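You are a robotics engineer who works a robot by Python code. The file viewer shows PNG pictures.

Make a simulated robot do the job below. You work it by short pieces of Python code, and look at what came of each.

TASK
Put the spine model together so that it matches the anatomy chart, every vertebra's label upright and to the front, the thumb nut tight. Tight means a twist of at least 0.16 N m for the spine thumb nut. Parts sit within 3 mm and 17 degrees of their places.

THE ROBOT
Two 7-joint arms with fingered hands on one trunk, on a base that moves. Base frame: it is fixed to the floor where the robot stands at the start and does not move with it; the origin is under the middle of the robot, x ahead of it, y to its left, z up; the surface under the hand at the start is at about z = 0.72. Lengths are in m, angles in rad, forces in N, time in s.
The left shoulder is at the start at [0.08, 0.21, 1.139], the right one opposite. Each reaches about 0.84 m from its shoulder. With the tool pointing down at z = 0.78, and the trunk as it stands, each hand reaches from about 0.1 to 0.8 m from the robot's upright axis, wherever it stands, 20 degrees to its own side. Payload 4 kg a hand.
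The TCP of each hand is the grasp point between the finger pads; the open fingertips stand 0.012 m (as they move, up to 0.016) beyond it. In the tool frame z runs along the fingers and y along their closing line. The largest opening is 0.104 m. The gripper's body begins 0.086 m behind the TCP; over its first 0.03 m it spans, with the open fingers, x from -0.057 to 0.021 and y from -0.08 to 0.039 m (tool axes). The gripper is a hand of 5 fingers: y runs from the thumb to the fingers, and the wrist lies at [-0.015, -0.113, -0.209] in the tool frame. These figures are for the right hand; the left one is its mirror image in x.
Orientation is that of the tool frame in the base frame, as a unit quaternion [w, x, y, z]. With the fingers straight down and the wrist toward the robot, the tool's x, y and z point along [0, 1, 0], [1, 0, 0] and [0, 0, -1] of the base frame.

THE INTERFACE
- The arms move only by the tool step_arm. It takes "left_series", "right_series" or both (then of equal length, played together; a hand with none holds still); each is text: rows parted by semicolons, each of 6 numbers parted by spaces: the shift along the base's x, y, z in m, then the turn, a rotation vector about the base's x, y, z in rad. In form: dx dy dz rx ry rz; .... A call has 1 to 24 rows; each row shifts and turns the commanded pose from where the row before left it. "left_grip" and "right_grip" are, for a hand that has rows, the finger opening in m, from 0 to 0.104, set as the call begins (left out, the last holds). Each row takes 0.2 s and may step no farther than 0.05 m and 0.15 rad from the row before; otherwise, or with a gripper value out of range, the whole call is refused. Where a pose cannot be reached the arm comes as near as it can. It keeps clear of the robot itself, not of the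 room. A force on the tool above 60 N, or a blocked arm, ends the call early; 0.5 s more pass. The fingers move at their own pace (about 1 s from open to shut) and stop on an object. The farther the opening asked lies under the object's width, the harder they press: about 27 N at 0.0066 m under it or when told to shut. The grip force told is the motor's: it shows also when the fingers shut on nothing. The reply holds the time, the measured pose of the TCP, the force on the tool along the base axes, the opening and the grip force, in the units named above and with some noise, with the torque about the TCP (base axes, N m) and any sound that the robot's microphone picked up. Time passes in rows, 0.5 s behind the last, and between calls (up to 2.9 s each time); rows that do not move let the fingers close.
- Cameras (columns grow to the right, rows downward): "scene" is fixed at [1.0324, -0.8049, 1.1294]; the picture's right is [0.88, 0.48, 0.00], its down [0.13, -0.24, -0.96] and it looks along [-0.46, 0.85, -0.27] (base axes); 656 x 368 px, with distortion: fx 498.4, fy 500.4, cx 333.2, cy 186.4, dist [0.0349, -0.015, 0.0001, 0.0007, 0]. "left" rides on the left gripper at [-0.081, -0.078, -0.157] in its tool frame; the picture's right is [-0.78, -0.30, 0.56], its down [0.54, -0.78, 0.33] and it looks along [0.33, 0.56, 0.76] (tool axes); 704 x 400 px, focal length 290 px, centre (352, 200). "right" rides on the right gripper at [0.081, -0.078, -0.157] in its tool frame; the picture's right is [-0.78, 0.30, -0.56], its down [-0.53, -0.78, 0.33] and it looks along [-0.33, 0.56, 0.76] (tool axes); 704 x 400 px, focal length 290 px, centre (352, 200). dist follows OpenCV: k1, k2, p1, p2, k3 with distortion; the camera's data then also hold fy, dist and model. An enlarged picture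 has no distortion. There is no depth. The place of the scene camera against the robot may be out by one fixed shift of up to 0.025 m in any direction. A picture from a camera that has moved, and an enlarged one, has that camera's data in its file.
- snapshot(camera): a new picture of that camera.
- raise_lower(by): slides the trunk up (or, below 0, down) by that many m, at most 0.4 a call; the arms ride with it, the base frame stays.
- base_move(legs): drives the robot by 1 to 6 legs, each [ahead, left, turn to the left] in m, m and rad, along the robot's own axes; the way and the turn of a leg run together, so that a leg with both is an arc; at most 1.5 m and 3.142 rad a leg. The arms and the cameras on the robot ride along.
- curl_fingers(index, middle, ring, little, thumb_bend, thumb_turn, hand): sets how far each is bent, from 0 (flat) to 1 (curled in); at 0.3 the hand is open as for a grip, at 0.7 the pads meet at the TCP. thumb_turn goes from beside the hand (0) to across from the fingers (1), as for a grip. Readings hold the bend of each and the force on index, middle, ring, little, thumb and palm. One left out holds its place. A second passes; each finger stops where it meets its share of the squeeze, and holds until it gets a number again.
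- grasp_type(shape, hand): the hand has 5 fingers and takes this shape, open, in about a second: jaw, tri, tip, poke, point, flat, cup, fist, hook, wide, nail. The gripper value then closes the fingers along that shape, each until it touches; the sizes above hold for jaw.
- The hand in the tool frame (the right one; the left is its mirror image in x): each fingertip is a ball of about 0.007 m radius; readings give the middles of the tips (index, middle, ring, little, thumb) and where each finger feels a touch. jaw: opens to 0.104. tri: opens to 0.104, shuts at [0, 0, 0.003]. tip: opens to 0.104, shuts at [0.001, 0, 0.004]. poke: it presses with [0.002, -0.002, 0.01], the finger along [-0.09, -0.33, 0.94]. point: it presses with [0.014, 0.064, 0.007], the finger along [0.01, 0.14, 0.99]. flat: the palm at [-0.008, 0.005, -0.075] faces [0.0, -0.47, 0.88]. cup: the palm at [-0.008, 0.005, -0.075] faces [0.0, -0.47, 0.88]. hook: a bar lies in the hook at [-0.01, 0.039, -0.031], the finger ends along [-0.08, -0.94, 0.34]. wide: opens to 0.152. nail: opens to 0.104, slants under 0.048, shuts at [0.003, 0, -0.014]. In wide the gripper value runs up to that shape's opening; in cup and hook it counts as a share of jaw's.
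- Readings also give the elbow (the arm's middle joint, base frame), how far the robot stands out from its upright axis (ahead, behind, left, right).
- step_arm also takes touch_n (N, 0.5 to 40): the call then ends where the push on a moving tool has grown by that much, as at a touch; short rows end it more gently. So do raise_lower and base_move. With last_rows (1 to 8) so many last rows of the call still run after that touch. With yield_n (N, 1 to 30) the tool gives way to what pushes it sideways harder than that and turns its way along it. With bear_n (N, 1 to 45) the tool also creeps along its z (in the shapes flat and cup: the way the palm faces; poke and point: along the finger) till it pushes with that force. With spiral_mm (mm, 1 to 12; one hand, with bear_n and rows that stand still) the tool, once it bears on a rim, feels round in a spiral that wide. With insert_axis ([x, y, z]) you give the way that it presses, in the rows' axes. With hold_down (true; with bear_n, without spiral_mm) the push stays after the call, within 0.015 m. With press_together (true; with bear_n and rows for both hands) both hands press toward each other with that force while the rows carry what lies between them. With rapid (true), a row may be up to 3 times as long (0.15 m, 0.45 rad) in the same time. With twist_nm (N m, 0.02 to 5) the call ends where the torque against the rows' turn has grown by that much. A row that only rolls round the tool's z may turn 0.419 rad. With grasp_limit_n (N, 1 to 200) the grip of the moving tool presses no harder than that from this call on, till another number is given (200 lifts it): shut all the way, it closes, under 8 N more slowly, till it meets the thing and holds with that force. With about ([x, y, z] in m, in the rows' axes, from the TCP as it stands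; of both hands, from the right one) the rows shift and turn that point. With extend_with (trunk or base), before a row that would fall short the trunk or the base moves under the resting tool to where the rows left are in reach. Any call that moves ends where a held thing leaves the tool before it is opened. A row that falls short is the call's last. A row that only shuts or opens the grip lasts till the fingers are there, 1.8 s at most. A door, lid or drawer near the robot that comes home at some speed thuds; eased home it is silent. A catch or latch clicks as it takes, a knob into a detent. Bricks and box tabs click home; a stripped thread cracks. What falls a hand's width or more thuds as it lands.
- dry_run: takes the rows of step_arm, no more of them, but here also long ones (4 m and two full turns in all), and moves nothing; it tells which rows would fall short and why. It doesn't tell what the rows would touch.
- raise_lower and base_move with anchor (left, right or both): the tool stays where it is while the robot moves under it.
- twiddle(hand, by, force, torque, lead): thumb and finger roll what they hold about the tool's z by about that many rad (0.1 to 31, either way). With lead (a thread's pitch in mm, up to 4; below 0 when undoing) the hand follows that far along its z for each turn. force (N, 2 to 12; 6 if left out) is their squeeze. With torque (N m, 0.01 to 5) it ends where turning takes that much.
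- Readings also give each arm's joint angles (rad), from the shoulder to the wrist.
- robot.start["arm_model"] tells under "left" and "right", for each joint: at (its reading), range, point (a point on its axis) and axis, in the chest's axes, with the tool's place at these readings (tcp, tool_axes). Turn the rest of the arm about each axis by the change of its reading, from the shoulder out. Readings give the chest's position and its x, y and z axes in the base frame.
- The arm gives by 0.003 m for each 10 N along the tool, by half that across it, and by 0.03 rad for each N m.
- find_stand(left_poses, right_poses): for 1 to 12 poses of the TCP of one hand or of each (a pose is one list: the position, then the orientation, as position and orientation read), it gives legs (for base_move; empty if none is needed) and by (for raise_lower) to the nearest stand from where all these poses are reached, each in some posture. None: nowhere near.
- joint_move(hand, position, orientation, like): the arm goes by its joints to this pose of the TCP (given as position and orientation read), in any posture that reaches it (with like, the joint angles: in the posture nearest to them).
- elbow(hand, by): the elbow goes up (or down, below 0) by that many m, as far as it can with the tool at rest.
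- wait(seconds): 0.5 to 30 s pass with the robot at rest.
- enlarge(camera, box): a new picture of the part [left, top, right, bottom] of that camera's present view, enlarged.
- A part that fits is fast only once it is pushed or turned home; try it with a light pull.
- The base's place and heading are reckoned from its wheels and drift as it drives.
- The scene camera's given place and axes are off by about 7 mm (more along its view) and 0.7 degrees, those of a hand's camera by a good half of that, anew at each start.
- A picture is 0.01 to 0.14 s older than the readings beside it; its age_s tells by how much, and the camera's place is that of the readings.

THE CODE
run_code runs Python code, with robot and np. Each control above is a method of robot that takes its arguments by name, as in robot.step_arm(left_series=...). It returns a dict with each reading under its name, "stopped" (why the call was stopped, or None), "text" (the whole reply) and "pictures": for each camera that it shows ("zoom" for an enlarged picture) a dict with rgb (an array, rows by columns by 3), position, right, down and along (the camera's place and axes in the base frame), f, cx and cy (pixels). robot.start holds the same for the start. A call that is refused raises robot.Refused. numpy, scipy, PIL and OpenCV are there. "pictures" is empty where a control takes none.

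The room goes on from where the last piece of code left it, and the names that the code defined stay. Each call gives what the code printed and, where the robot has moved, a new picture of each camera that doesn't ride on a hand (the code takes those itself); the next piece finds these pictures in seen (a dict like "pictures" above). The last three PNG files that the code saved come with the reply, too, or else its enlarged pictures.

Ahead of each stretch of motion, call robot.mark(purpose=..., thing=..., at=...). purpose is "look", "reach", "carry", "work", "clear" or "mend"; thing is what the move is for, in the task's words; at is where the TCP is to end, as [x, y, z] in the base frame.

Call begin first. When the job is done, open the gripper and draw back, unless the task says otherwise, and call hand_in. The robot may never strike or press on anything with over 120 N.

Request:
begin()

```text
The code runs in /workdir/runs/start0.
time_s: 0.0
left_position: [0.439, 0.4108, 1.0129]
left_orientation: [-0.001, 0.707, 0.707, 0.0]
left_ft_force: [0.4, 0.8, 0.9]
left_wrist_torque: [0.01, -0.02, -0.02]
left_width: 0.1038
left_grip_force: 0.0
left_shape: jaw
left_bend: [0.3, 0.3, 0.3, 0.3, 0.3, 0.97]
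left_finger forces: [0.1, 0.1, 0.1, 0.1, 0.1, 0.0]
left_fingertips: [[-0.006, 0.0587, 0.0033], [0.0108, 0.0593, 0.0036], [0.0279, 0.06, 0.0002], [0.0429, 0.0571, -0.0193], [-0.0002, -0.059, 0.0018]]
left_joint angles: [1.014, 0.949, -0.363, 1.829, 0.791, -2.014, -0.099]
left_elbow: [0.1977, 0.4115, 0.9488]
right_position: [0.4918, -0.0334, 0.9675]
right_orientation: [0.001, 0.707, 0.707, -0.002]
right_ft_force: [0.3, -0.8, 0.6]
right_wrist_torque: [0.01, 0.01, -0.01]
right_width: 0.1035
right_grip_force: 0.0
right_shape: jaw
right_bend: [0.3, 0.3, 0.3, 0.3, 0.3, 0.97]
right_finger forces: [0.0, 0.0, 0.1, 0.0, 0.0, 0.0]
right_fingertips: [[0.0062, 0.0585, 0.0032], [-0.0115, 0.0585, 0.0039], [-0.028, 0.0593, 0.0003], [-0.0432, 0.0574, -0.0194], [-0.0004, -0.0585, 0.0023]]
right_joint angles: [-0.346, 0.791, -0.19, 1.81, -0.188, -2.012, 0.387]
right_elbow: [0.2709, -0.1458, 0.9156]
trunk travel left (down, up): [-0.514, 0.326]
robot x, y, heading: [-0.0006, -0.0025, 0.0]
stands out: [0.568, 0.27, 0.484, 0.291]
chest position: [0.0027, 0.0019, 1.1388]
chest axes: [[1.0, 0.0, -0.0024], [0.0, 1.0, -0.0013], [0.0024, 0.0013, 1.0]]
at 0 s; pictures: scene
```

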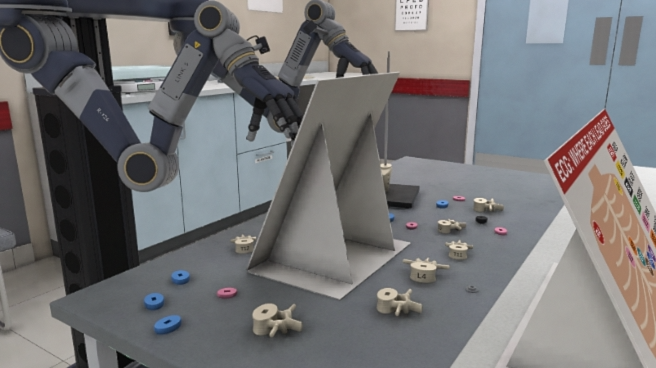

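```python
from PIL import Image
import json
def save(p,name): Image.fromarray(np.asarray(p['rgb']).astype(np.uint8)).save(name)
print(robot.start.keys())
L=robot.snapshot(camera='left'); R=robot.snapshot(camera='right')
print(L['text']); 
pl=L['pictures']['left']; pr=R['pictures']['right']
for p in (pl,pr): print({k:v for k,v in p.items() if k!='rgb'})
save(pl,'l0.png'); save(pr,'r0.png')
print({k:v for k,v in robot.start['pictures']['scene'].items() if k!='rgb'})
print(robot.start['arm_model'])
```

```text
dict_keys(['stopped', 'text', 'time_s', 'left_position', 'left_orientation', 'left_ft_force', 'left_wrist_torque', 'left_width', 'left_grip_force', 'left_shape', 'left_bend', 'left_finger forces', 'left_fingertips', 'left_joint angles', 'left_elbow', 'right_position', 'right_orientation', 'right_ft_force', 'right_wrist_torque', 'right_width', 'right_grip_force', 'right_shape', 'right_bend', 'right_finger forces', 'right_fingertips', 'right_joint angles', 'right_elbow', 'trunk travel left (down, up)', 'robot x, y, heading', 'stands out', 'chest position', 'chest axes', 'pictures', 'arm_model'])
taken
{'position': array([0.3623, 0.3302, 1.1697]), 'right': array([-0.2963, -0.7761, -0.5567]), 'down': array([-0.7775,  0.5346, -0.3313]), 'along': array([ 0.5547,  0.3347, -0.7618]), 'f': 290.4, 'cx': 352.0, 'cy': 200.0, 'age_s': 0.103}
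{'position': array([0.4143, 0.0483, 1.1261]), 'right': array([ 0.2967, -0.7748,  0.5583]), 'down': array([-0.7769, -0.5358, -0.3307]), 'along': array([ 0.5553, -0.3356, -0.7609]), 'f': 290.4, 'cx': 352.0, 'cy': 200.0, 'age_s': 0.104}
{'position': array([ 1.0324, -0.8049,  1.1294]), 'right': array([0.8794, 0.476 , 0.    ]), 'down': array([ 0.1308, -0.2417, -0.9615]), 'along': array([-0.4577,  0.8456, -0.2748]), 'f': 498.4, 'cx': 333.2, 'cy': 186.4, 'fy': 500.4, 'dist': array([ 0.0349, -0.015 ,  0.0001,  0.0007,  0.    ]), 'model': 'radial', 'age_s': 0.111}
{'left': {'at': [1.01421, 0.94928, -0.36216, 1.82945, 0.79116, -2.01359, -0.09948], 'range': [[-1.8675, 1.8675], [-1.15192, 2.16421], [-2.56563, 2.56563], [0.03491, 2.56563], [-2.86234, 2.86234], [-2.00713, 2.00713], [-3.00197, 3.00197]], 'point': [[0.0771, 0.2084, 0.0706], [0.0772, 0.2085, 0.0006], [0.116, 0.2707, -0.0517], [0.1948, 0.4103, -0.1888], [0.2273, 0.4041, -0.0965], [0.3205, 0.4221, 0.0841], [0.3629, 0.4222, 0.0283]], 'axis': [[-0.0024, -0.0013, 1.0], [0.8491, -0.5283, 0.0014], [-0.4309, -0.691, 0.5804], [0.6857, -0.6689, -0.2873], [-0.4569, -0.0883, -0.8851], [0.0791, -0.9952, 0.0584], [-0.6048, -0.0013, 0.7964]], 'slides': [False, False, False, False, False, False, False], 'tcp': [0.4348, 0.4074, -0.1248], 'tool_axes': [[-0.0001, 1.0, 0.0016], [1.0, 0.0001, 0.0037], [0.0037, 0.0016, -1.0]]}, 'right': {'at': [-0.34575, 0.79151, -0.18989, 1.8106, -0.18832, -2.01306, 0.38781], 'range': [[-1.8675, 1.8675], [-1.15192, 2.16421], [-2.56563, 2.56563], [0.03491, 2.56563], [-2.86234, 2.86234], [-2.00713, 2.00713], [-3.00197, 3.00197]], 'point': [[0.0771, -0.2116, 0.07], [0.0772, -0.2115, 0.0], [0.1376, -0.1897, -0.0631], [0.2669, -0.1471, -0.2243], [0.2902, -0.121, -0.1327], [0.3733, -0.0513, 0.0401], [0.4157, -0.0513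, -0.0156]], 'axis': [[0.0024, 0.0013, -1.0], [0.3389, -0.9408, -0.0004], [0.671, 0.242, -0.7009], [0.4573, -0.8791, 0.1342], [0.4077, 0.3413, 0.8469], [0.3013, -0.9258, 0.2281], [0.6046, 0.0005, -0.7965]], 'slides': [False, False, False, False, False, False, False], 'tcp': [0.4876, -0.0362, -0.1687], 'tool_axes': [[0.0, 1.0, 0.0006], [1.0, 0.0, 0.0036], [0.0036, 0.0006, -1.0]]}}
at 0 s; pictures: l0.png, r0.png
```

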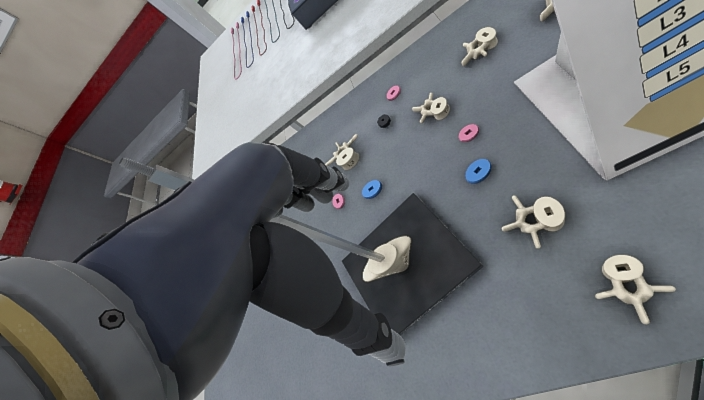

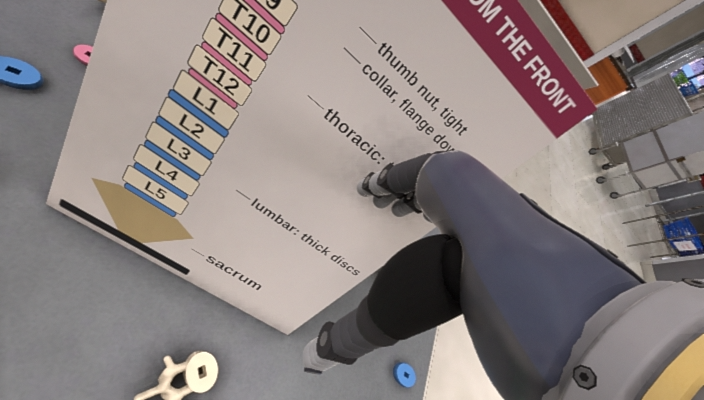

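```python
import cv2
def enl(cam,box,name):
    r=robot.enlarge(camera=cam,box=box); p=r['pictures']['zoom']; save(p,name); return p
z1=enl('scene',[120,220,340,350],'z1.png')
z2=enl('scene',[350,160,530,330],'z2.png')
z3=enl('right',[60,0,560,300],'z3.png')
for p in (z1,z2,z3): print(p['rgb'].shape,{k:v for k,v in p.items() if k!='rgb'})
```

```text
(373, 656, 3) {'position': array([ 1.0324, -0.8049,  1.1294]), 'right': array([0.8794, 0.476 , 0.    ]), 'down': array([ 0.1308, -0.2417, -0.9615]), 'along': array([-0.4577,  0.8456, -0.2748]), 'f': 1439.7, 'cx': 624.5, 'cy': -96.2, 'age_s': 0.111}
(373, 656, 3) {'position': array([ 1.0324, -0.8049,  1.1294]), 'right': array([0.8794, 0.476 , 0.    ]), 'down': array([ 0.1308, -0.2417, -0.9615]), 'along': array([-0.4577,  0.8456, -0.2748]), 'f': 1100.7, 'cx': 93.3, 'cy': 57.9, 'age_s': 0.111}
(400, 704, 3) {'position': array([0.4143, 0.0483, 1.1261]), 'right': array([ 0.2967, -0.7748,  0.5583]), 'down': array([-0.7769, -0.5358, -0.3307]), 'along': array([ 0.5553, -0.3356, -0.7609]), 'f': 387.2, 'cx': 408.0, 'cy': 266.7, 'age_s': 0.104}
at 0 s; pictures: z1.png, z2.png, z3.png
```

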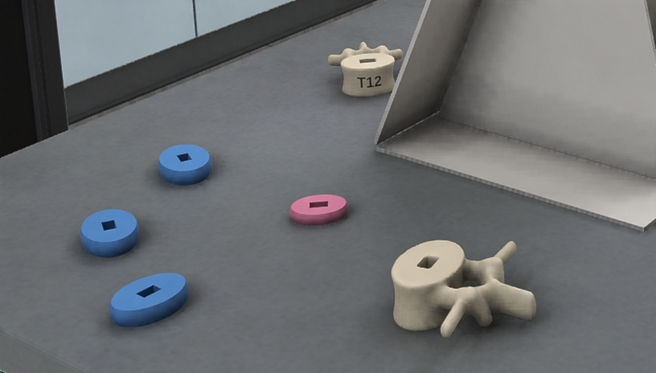

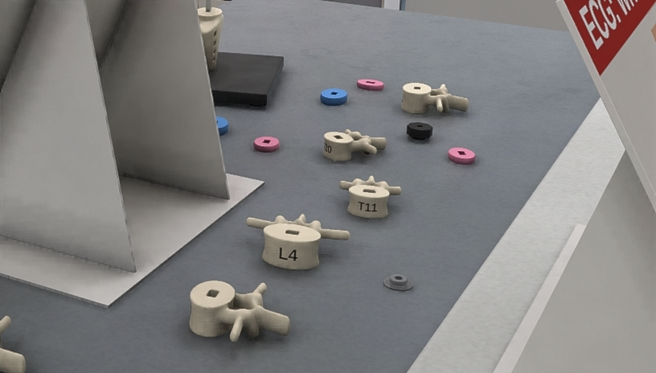

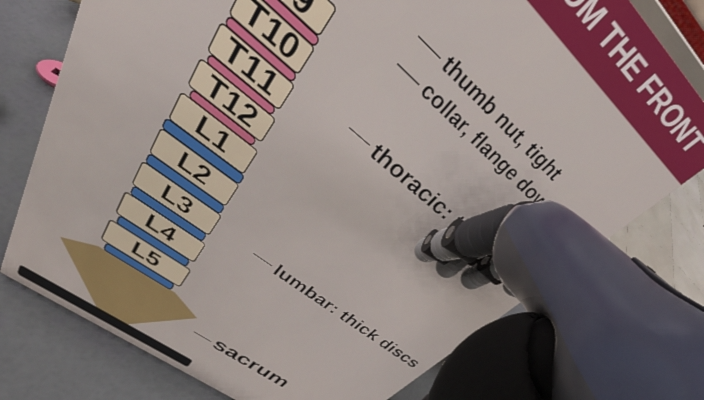

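```python
z1=enl('left',[310,60,520,240],'z1.png')
z2=enl('left',[480,170,704,340],'z2.png')
z3=enl('left',[260,180,490,350],'z3.png')
```

```text
at 0 s; pictures: z1.png, z2.png, z3.png
```

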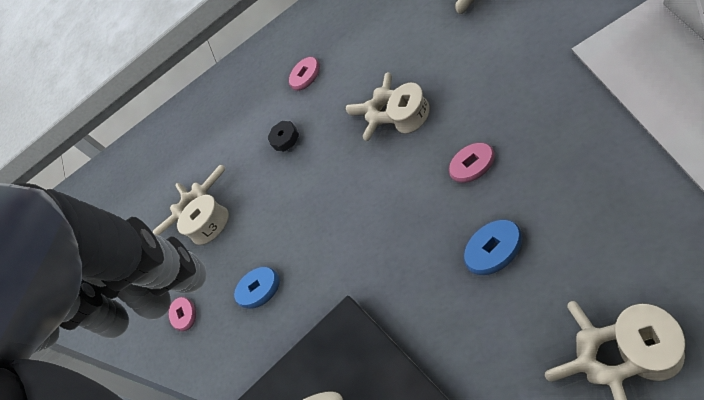

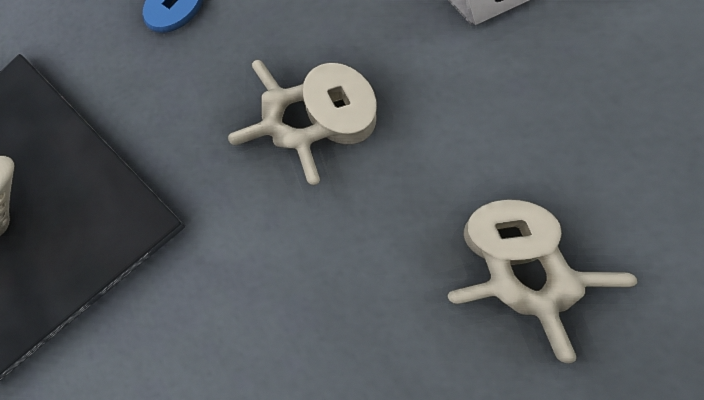

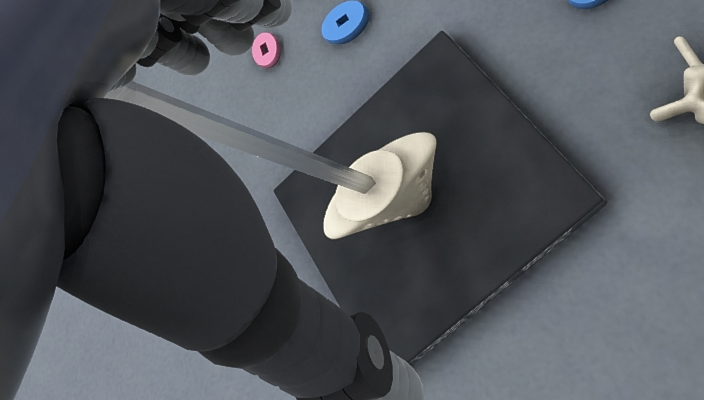

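```python
z1=enl('scene',[340,40,440,130],'z1.png')
z2=enl('scene',[350,130,450,215],'z2.png')
z3=enl('scene',[420,185,520,245],'z3.png')
```

```text
at 0 s; pictures: z1.png, z2.png, z3.png
```

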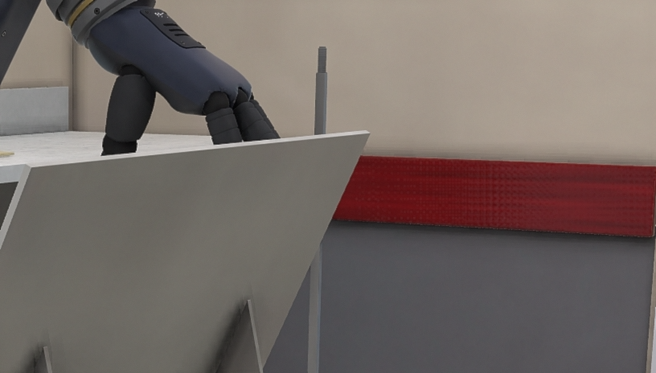

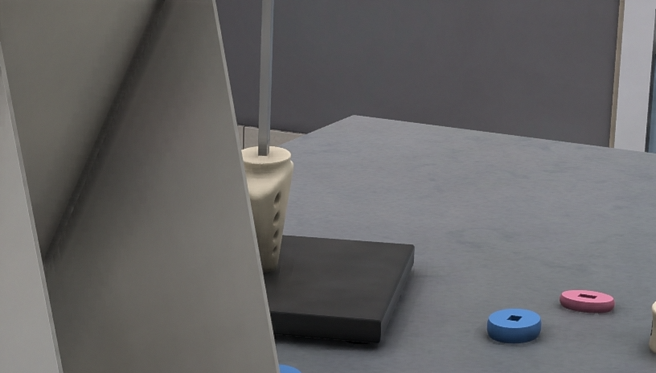

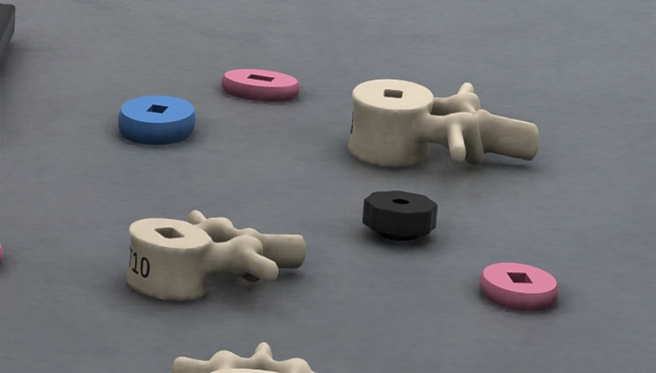

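```python
from scipy.spatial.transform import Rotation as Rot
np.set_printoptions(precision=4,suppress=True,linewidth=150)
def ray(p,u,v):
    if 'dist' in p and p.get('dist') is not None:
        K=np.array([[p['f'],0,p['cx']],[0,p.get('fy',p['f']),p['cy']],[0,0,1]])
        xy=cv2.undistortPoints(np.array([[[u,v]]],float),K,np.array(p['dist']))[0,0]
    else: xy=((u-p['cx'])/p['f'],(v-p['cy'])/p['f'])
    d=np.array(p['along'])+xy[0]*np.array(p['right'])+xy[1]*np.array(p['down'])
    return np.array(p['position']),d/np.linalg.norm(d)
def bp(p,u,v,z):
    o,d=ray(p,u,v); return o+d*(z-o[2])/d[2]
def proj(p,X):
    X=np.atleast_2d(X)-np.array(p['position'])
    x=X@np.array(p['right']);y=X@np.array(p['down']);w=X@np.array(p['along'])
    x=x/w;y=y/w
    if 'dist' in p and p.get('dist') is not None:
        k1,k2,p1,p2,k3=p['dist'];r2=x*x+y*y;s=1+k1*r2+k2*r2*r2+k3*r2**3
        x,y=x*s+2*p1*x*y+p2*(r2+2*x*x),y*s+p1*(r2+2*y*y)+2*p2*x*y
    return np.stack([p['f']*x+p['cx'],p.get('fy',p['f'])*y+p['cy']],1)
def tri(obs):
    A=np.zeros((3,3));b=np.zeros(3)
    for p,u,v in obs:
        o,d=ray(p,u,v);M=np.eye(3)-np.outer(d,d);A+=M;b+=M@o
    X=np.linalg.solve(A,b)
    return X,[float(np.linalg.norm(np.cross(X-ray(p,u,v)[0],ray(p,u,v)[1]))) for p,u,v in obs]
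S0=robot.start['pictures']['scene']; L0=pl; R0=pr
sc={'b1':(180,274),'b2':(154,298),'b3':(167,321),'p1':(227,291),'vA':(264,309),'T12':(243,238),'vB':(387,291),'L4':(424,262),'T11':(457,244),'T10':(445,222),'L3':(480,199),'p2':(411,224),'p3':(500,229),'p4':(459,197),'b4':(442,202),'b5':(388,215),'nut':(481,217),'collar':(472,287)}
for k,(u,v) in sc.items():
    h=0.03 if k[0] in 'vTL' else 0.008
    print(k,bp(S0,u,v,0.72+h))
lf={'T11':(486,35),'T10':(439,103),'L3':(343,156),'p2':(469,131),'p3':(393,92),'p4':(338,200),'b4':(372,188),'b5':(478,169),'nut':(383,120),'vC':(549,211),'vD':(622,267)}
for k,(u,v) in lf.items():
    h=0.03 if k[0] in 'vTL' else 0.008
    print(k,bp(L0,u,v,0.72+h), tri([(L0,u,v),(S0,*sc[k])]) if k in sc else '')
print('rod base',tri([(L0,380,258),(S0,385,165)]))
print('rod top',tri([(L0,380,258),(S0,385,165)]))
print('R vert',bp(R0,202,372,0.75), 'blue',bp(R0,405,374,0.73), bp(R0,15,71,0.73),bp(R0,85,53,0.73))
print('chart',[bp(S0,u,v,0.722) for u,v in [(248,269),(339,298),(410,242)]], bp(R0,48,205,0.725),bp(R0,289,334,0.725), bp(L0,607,179,.725),bp(L0,515,81,.725))
print('table',[bp(S0,u,v,0.72) for u,v in [(52,306),(406,156),(560,185),(460,345),(170,365)]])
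```

```text
b1 [ 0.3935 -0.2083  0.728 ]
b2 [ 0.4211 -0.2937  0.728 ]
b3 [ 0.4933 -0.3348  0.728 ]
p1 [ 0.5109 -0.2187  0.728 ]
vA [ 0.6249 -0.2686  0.75  ]
T12 [ 0.4202 -0.0593  0.75  ]
vB [ 0.7645 -0.1293  0.75  ]
L4 [0.781  0.0047 0.75  ]
T11 [0.8108 0.1169 0.75  ]
T10 [0.7541 0.2291 0.75  ]
L3 [0.7832 0.438  0.75  ]
p2 [0.6728 0.2383 0.728 ]
p3 [0.8593 0.3033 0.728 ]
p4 [0.7147 0.5013 0.728 ]
b4 [0.6872 0.4357 0.728 ]
b5 [0.6019 0.2714 0.728 ]
nut [0.8038 0.3648 0.728 ]
collar [ 0.8711 -0.0067  0.728 ]
T11 [0.7968 0.1649 0.75  ] (array([0.8047, 0.1586, 0.7364]), [0.0047907955827970064, 0.004790795582796986])
T10 [0.7346 0.291  0.75  ] (array([0.743 , 0.2874, 0.7328]), [0.005655734304300366, 0.005655734304300263])
L3 [0.7743 0.4981 0.75  ] (array([0.7762, 0.4981, 0.7379]), [0.007591622789250581, 0.007591622789250685])
p2 [0.6641 0.2791 0.728 ] (array([0.6652, 0.2756, 0.7173]), [0.0057467533322064735, 0.005746753332206353])
p3 [0.8562 0.3464 0.728 ] (array([0.8573, 0.3442, 0.7187]), [0.006628633175549487, 0.0066286331755496175])
p4 [0.7043 0.5538 0.728 ] (array([0.7061, 0.5554, 0.7163]), [0.0062171720885335555, 0.006217172088533642])
b4 [0.6804 0.4758 0.728 ] (array([0.6805, 0.4754, 0.7193]), [0.005507902951418048, 0.005507902951418215])
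b5 [0.5946 0.3032 0.728 ] (array([0.5946, 0.3007, 0.7196]), [0.004482549069448985, 0.004482549069449268])
nut [0.8084 0.3935 0.728 ] (array([0.8033, 0.391 , 0.7244]), [0.006620672602573933, 0.006620672602573921])
vC [0.4804 0.2677 0.75  ] 
vD [0.3932 0.2486 0.75  ] 
rod base (array([0.5109, 0.479 , 0.8019]), [0.006405615129143909, 0.0064056151291438605])
rod top (array([0.5109, 0.479 , 0.8019]), [0.006405615129143909, 0.0064056151291438605])
R vert [ 0.3968 -0.028   0.75  ] blue [ 0.4808 -0.3205  0.73  ] [0.5889 0.2999 0.73  ] [0.6561 0.2802 0.73  ]
chart [array([ 0.4811, -0.1236,  0.722 ]), array([ 0.6837, -0.1404,  0.722 ]), array([0.7036, 0.1477, 0.722 ])] [0.483  0.1867 0.725 ] [ 0.4656 -0.1125  0.725 ] [0.4895 0.1905 0.725 ] [0.6973 0.1786 0.725 ]
table [array([ 0.284 , -0.3791,  0.72  ]), array([0.3943, 0.9536, 0.72  ]), array([0.9409, 0.7918, 0.72  ]), array([ 0.8949, -0.1744,  0.72  ]), array([ 0.5686, -0.4025,  0.72  ])]
at 0 s; pictures: none, as the robot has not moved
```

```python
def zoom(cam,u,v,k=6):
    W,H=(656,368) if cam=='scene' else (704,400)
    w,h=W/k,H/k
    l=min(max(u-w/2,0),W-w); t=min(max(v-h/2,0),H-h)
    return robot.enlarge(camera=cam,box=[float(l),float(t),float(l+w),float(t+h)])['pictures']['zoom']
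def mosaic(ps,name,cols=2):
    ims=[np.asarray(p['rgb'] if isinstance(p,dict) else p) for p in ps]
    H=max(i.shape[0] for i in ims);W=max(i.shape[1] for i in ims)
    rows=(len(ims)+cols-1)//cols
    M=np.zeros((rows*H,cols*W,3),np.uint8)
    for n,i in enumerate(ims):
        r,c=divmod(n,cols);M[r*H:r*H+i.shape[0],c*W:c*W+i.shape[1]]=i
    Image.fromarray(M).save(name)
ZS={k:zoom('scene',u,v) for k,(u,v) in dict(vA=(275,318),vB=(398,300),L4=(426,268),collar=(472,288),T12=(245,243),T11=(458,248),T10=(450,225),L3=(485,205),rodtop=(388,65),sac=(390,180),b1=(180,276),b23=(162,311),p1=(227,292)).items()}
mosaic([ZS[k] for k in ['vA','vB','L4','collar']],'m1.png')
mosaic([ZS[k] for k in ['T12','T11','rodtop','sac']],'m2.png')
ZL={k:zoom('left',u,v) for k,(u,v) in dict(vC=(535,220),vD=(635,288),sac=(385,260),T10=(432,108),T11=(480,45),L3=(343,152),b5=(478,170),p2=(469,132),nut=(385,107),b4=(355,194),L4=(545,10)).items()}
mosaic([ZL[k] for k in ['vC','vD','sac','T10']],'m3.png')
```

```text
at 0 s; pictures: m1.png, m2.png, m3.png
```

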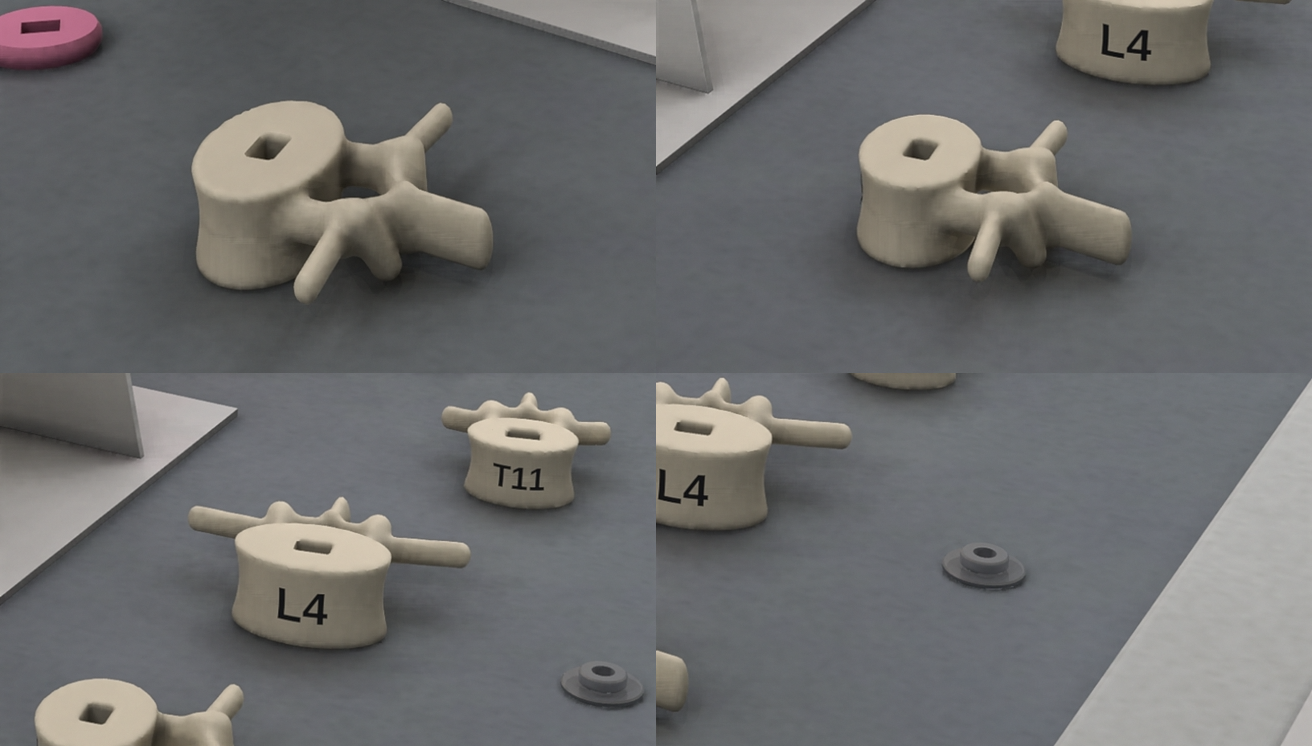

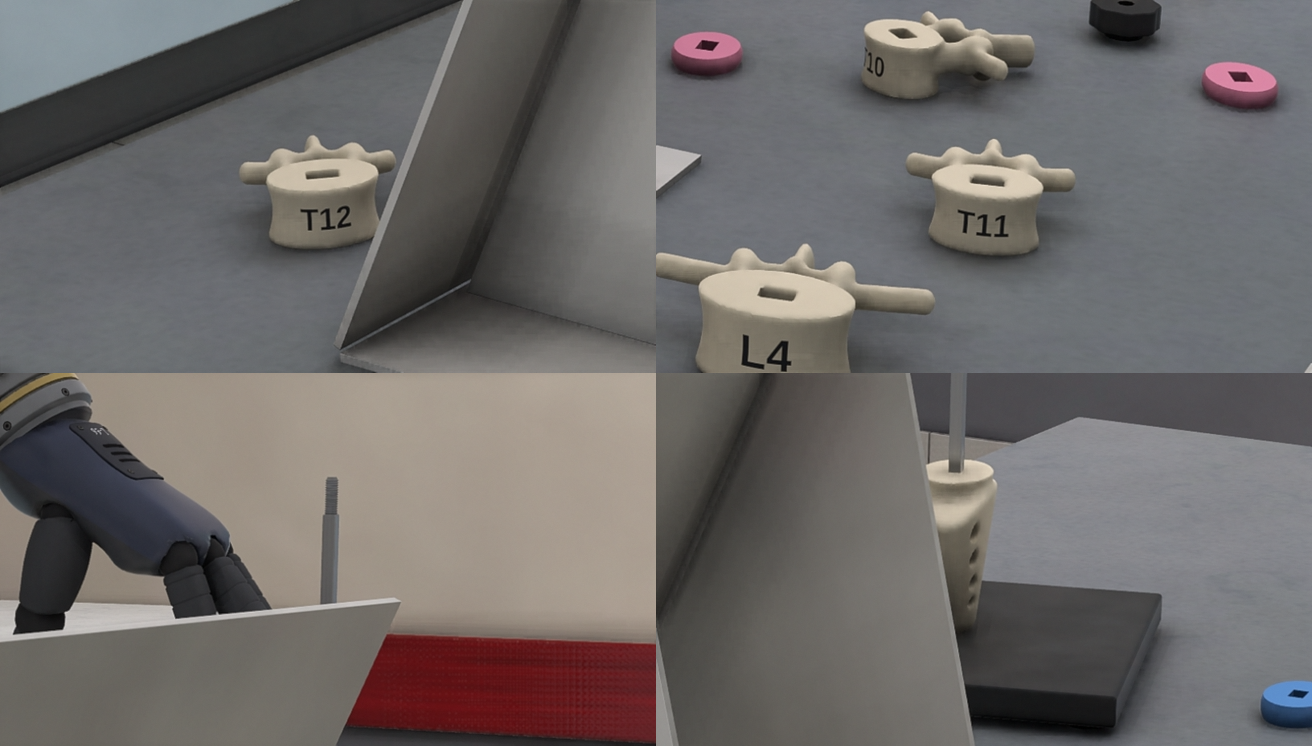

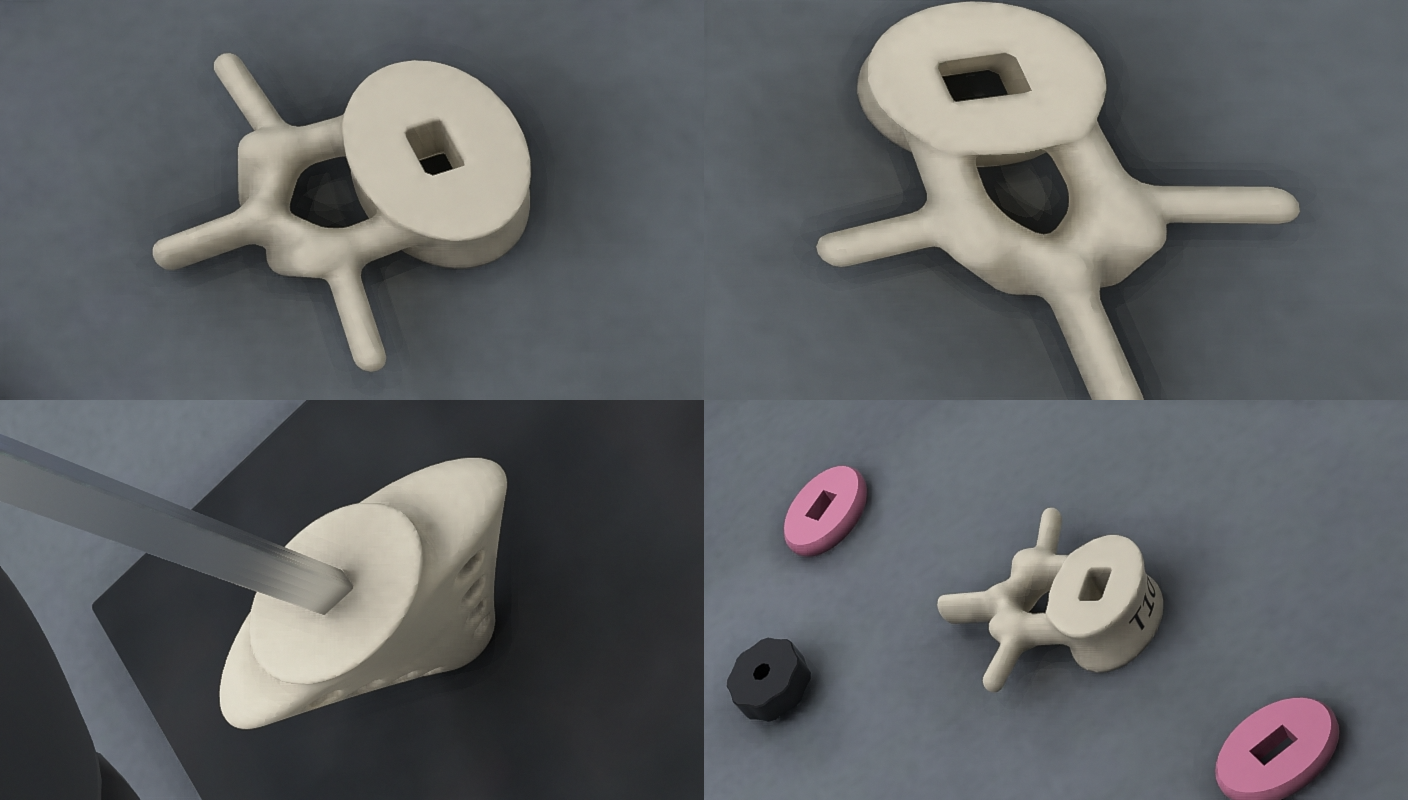

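```python
def ortho(p,c,z,half=0.06,res=0.0002):
    # image: up = +x, left = +y
    n=int(2*half/res)
    ii,jj=np.meshgrid(np.arange(n),np.arange(n),indexing='ij')
    X=np.stack([c[0]+half-(ii+.5)*res,c[1]+half-(jj+.5)*res,np.full(ii.shape,z)],-1).reshape(-1,3)
    uv=proj(p,X).reshape(n,n,2).astype(np.float32)
    return cv2.remap(np.asarray(p['rgb']),uv[...,0]-0.5,uv[...,1]-0.5,cv2.INTER_LINEAR)
def grid(im,half=0.06,res=0.0002,step=0.01,lab=''):
    im=im.copy();n=im.shape[0]
    for k in range(-int(half/step),int(half/step)+1):
        a=int(round(n/2+k*step/res))
        cv2.line(im,(a,0),(a,8),(255,255,0),1);cv2.line(im,(0,a),(8,a),(255,255,0),1)
    cv2.drawMarker(im,(n//2,n//2),(255,0,0),cv2.MARKER_CROSS,12,1)
    cv2.putText(im,lab,(12,28),cv2.FONT_HERSHEY_SIMPLEX,0.7,(0,255,255),2)
    return im
ZR={k:zoom('right',u,v,kk) for k,(u,v,kk) in dict(T12=(180,370,5),b3=(405,374,6),b5=(30,68,6)).items()}
ims=[]
for k,c in dict(vC=(0.4804,0.2677),vD=(0.3932,0.2486),T10=(0.7346,0.291),T11=(0.7968,0.1649),L3=(0.7743,0.4981)).items():
    ims.append(grid(ortho(ZL[k],c,0.745,0.06,0.00025),0.06,0.00025,lab=k))
ims.append(grid(ortho(ZR['T12'],(0.3968,-0.028),0.745,0.06,0.00025),0.06,0.00025,lab='T12?'))
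mosaic(ims,'m1.png',3)
ims=[]
for k,c in dict(vA=(0.6249,-0.2686),vB=(0.7645,-0.1293),L4=(0.781,0.0047),T12=(0.4202,-0.0593),T11=(0.8108,0.1169),L3=(0.7832,0.438)).items():
    ims.append(grid(ortho(ZS[k],c,0.75,0.06,0.00025),0.06,0.00025,lab=k))
mosaic(ims,'m2.png',3)
mosaic([ZL['L3'],ZL['T11'],ZL['L4'],ZR['T12']],'m3.png')
```

```text
at 0 s; pictures: m1.png, m2.png, m3.png
```

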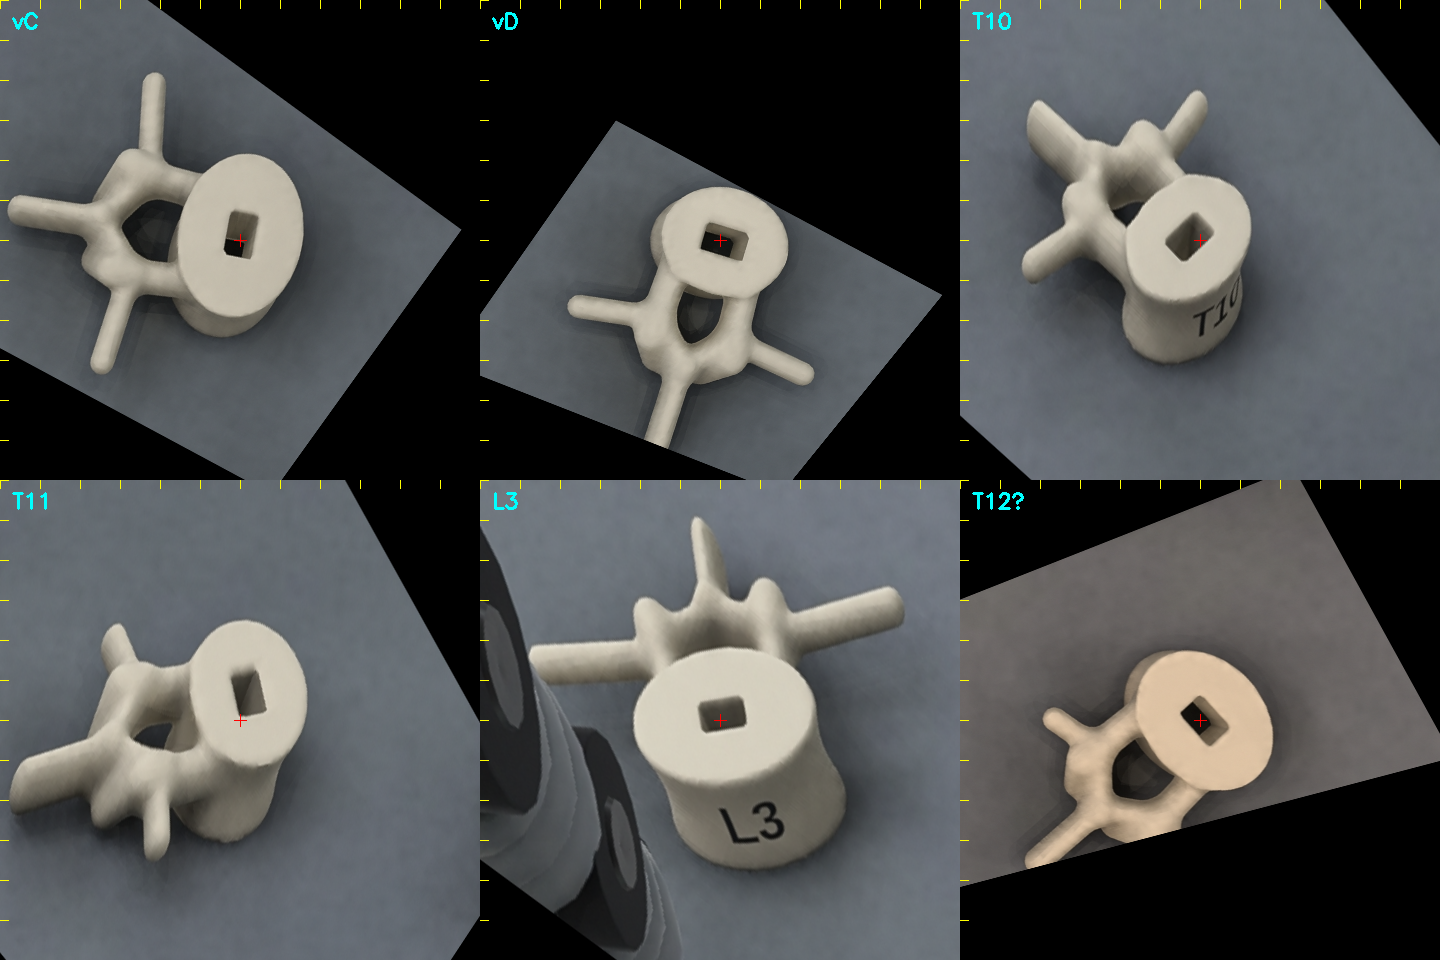

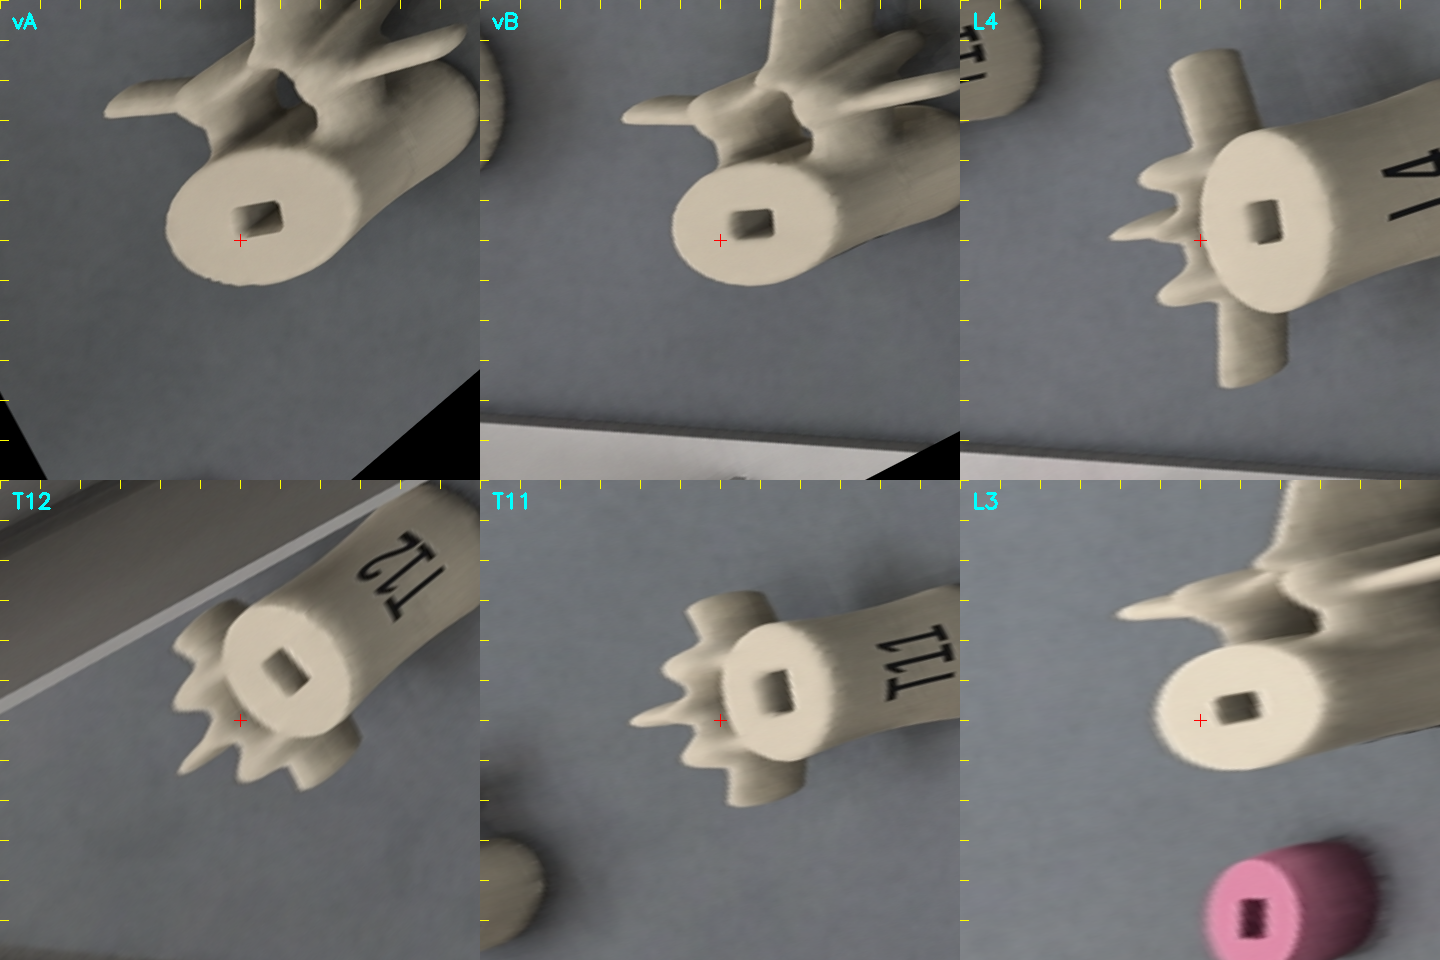

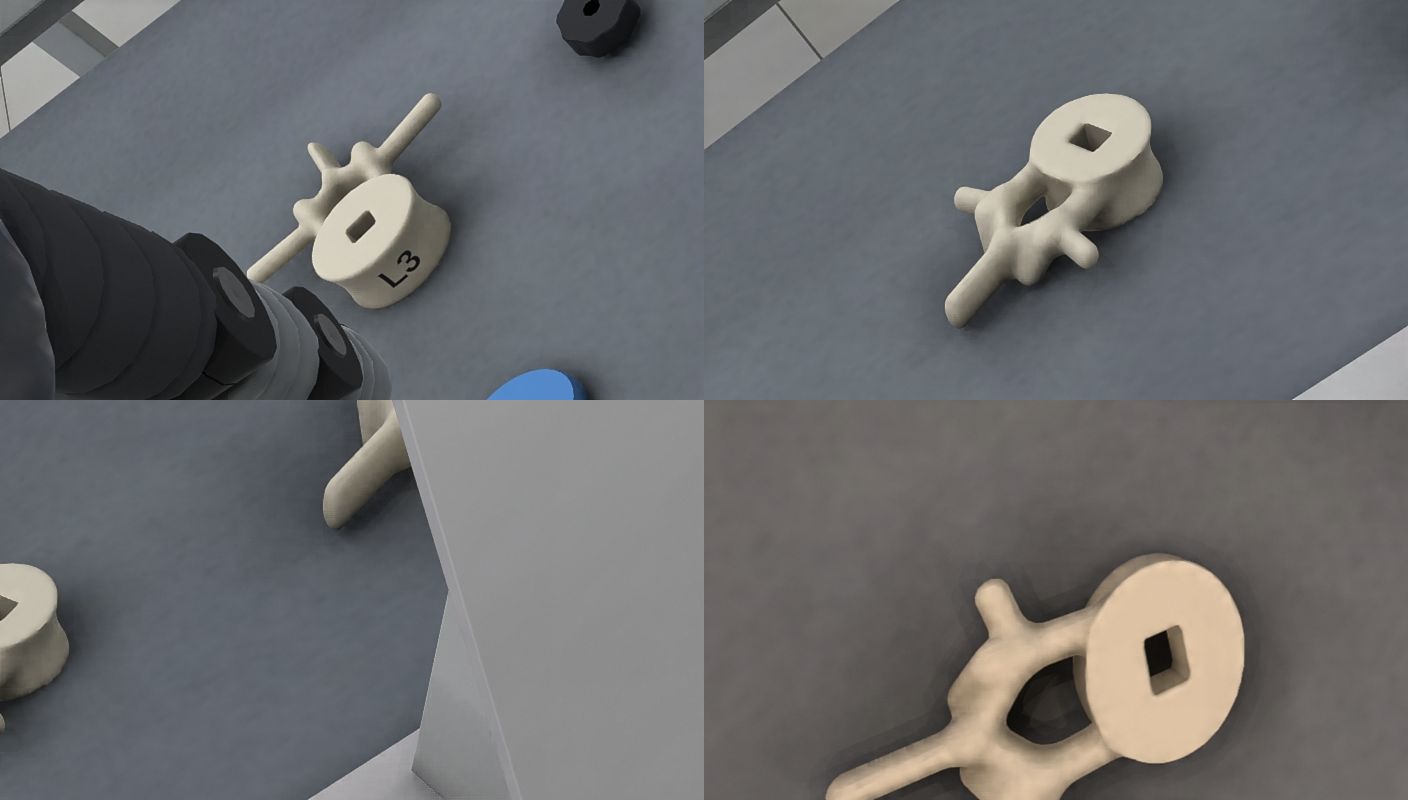

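```python
ZL['plate']=zoom('left',410,265,2.6)
ZS['chartTop']=zoom('scene',358,85,5)
ZR['chartTop']=zoom('right',560,100,4)
ZS['full']=zoom('scene',328,184,1.0)
mosaic([ZL['plate'],ZS['chartTop'],ZR['chartTop'],zoom('scene',130,270,2)],'m1.png')
Xs=(0.5109,0.479)
mosaic([grid(ortho(ZL['sac'],(0.505,0.475),0.81,0.04,0.0001),0.04,0.0001,lab='sac'),grid(ortho(ZL['plate'],(0.53,0.48),0.735,0.12,0.0003),0.12,0.0003,lab='plate')],'m2.png')
big=cv2.resize(np.asarray(S0['rgb']),None,fx=2,fy=2,interpolation=cv2.INTER_CUBIC);Image.fromarray(big).save('m3.png')
```

```text
at 0 s; pictures: m1.png, m2.png, m3.png
```

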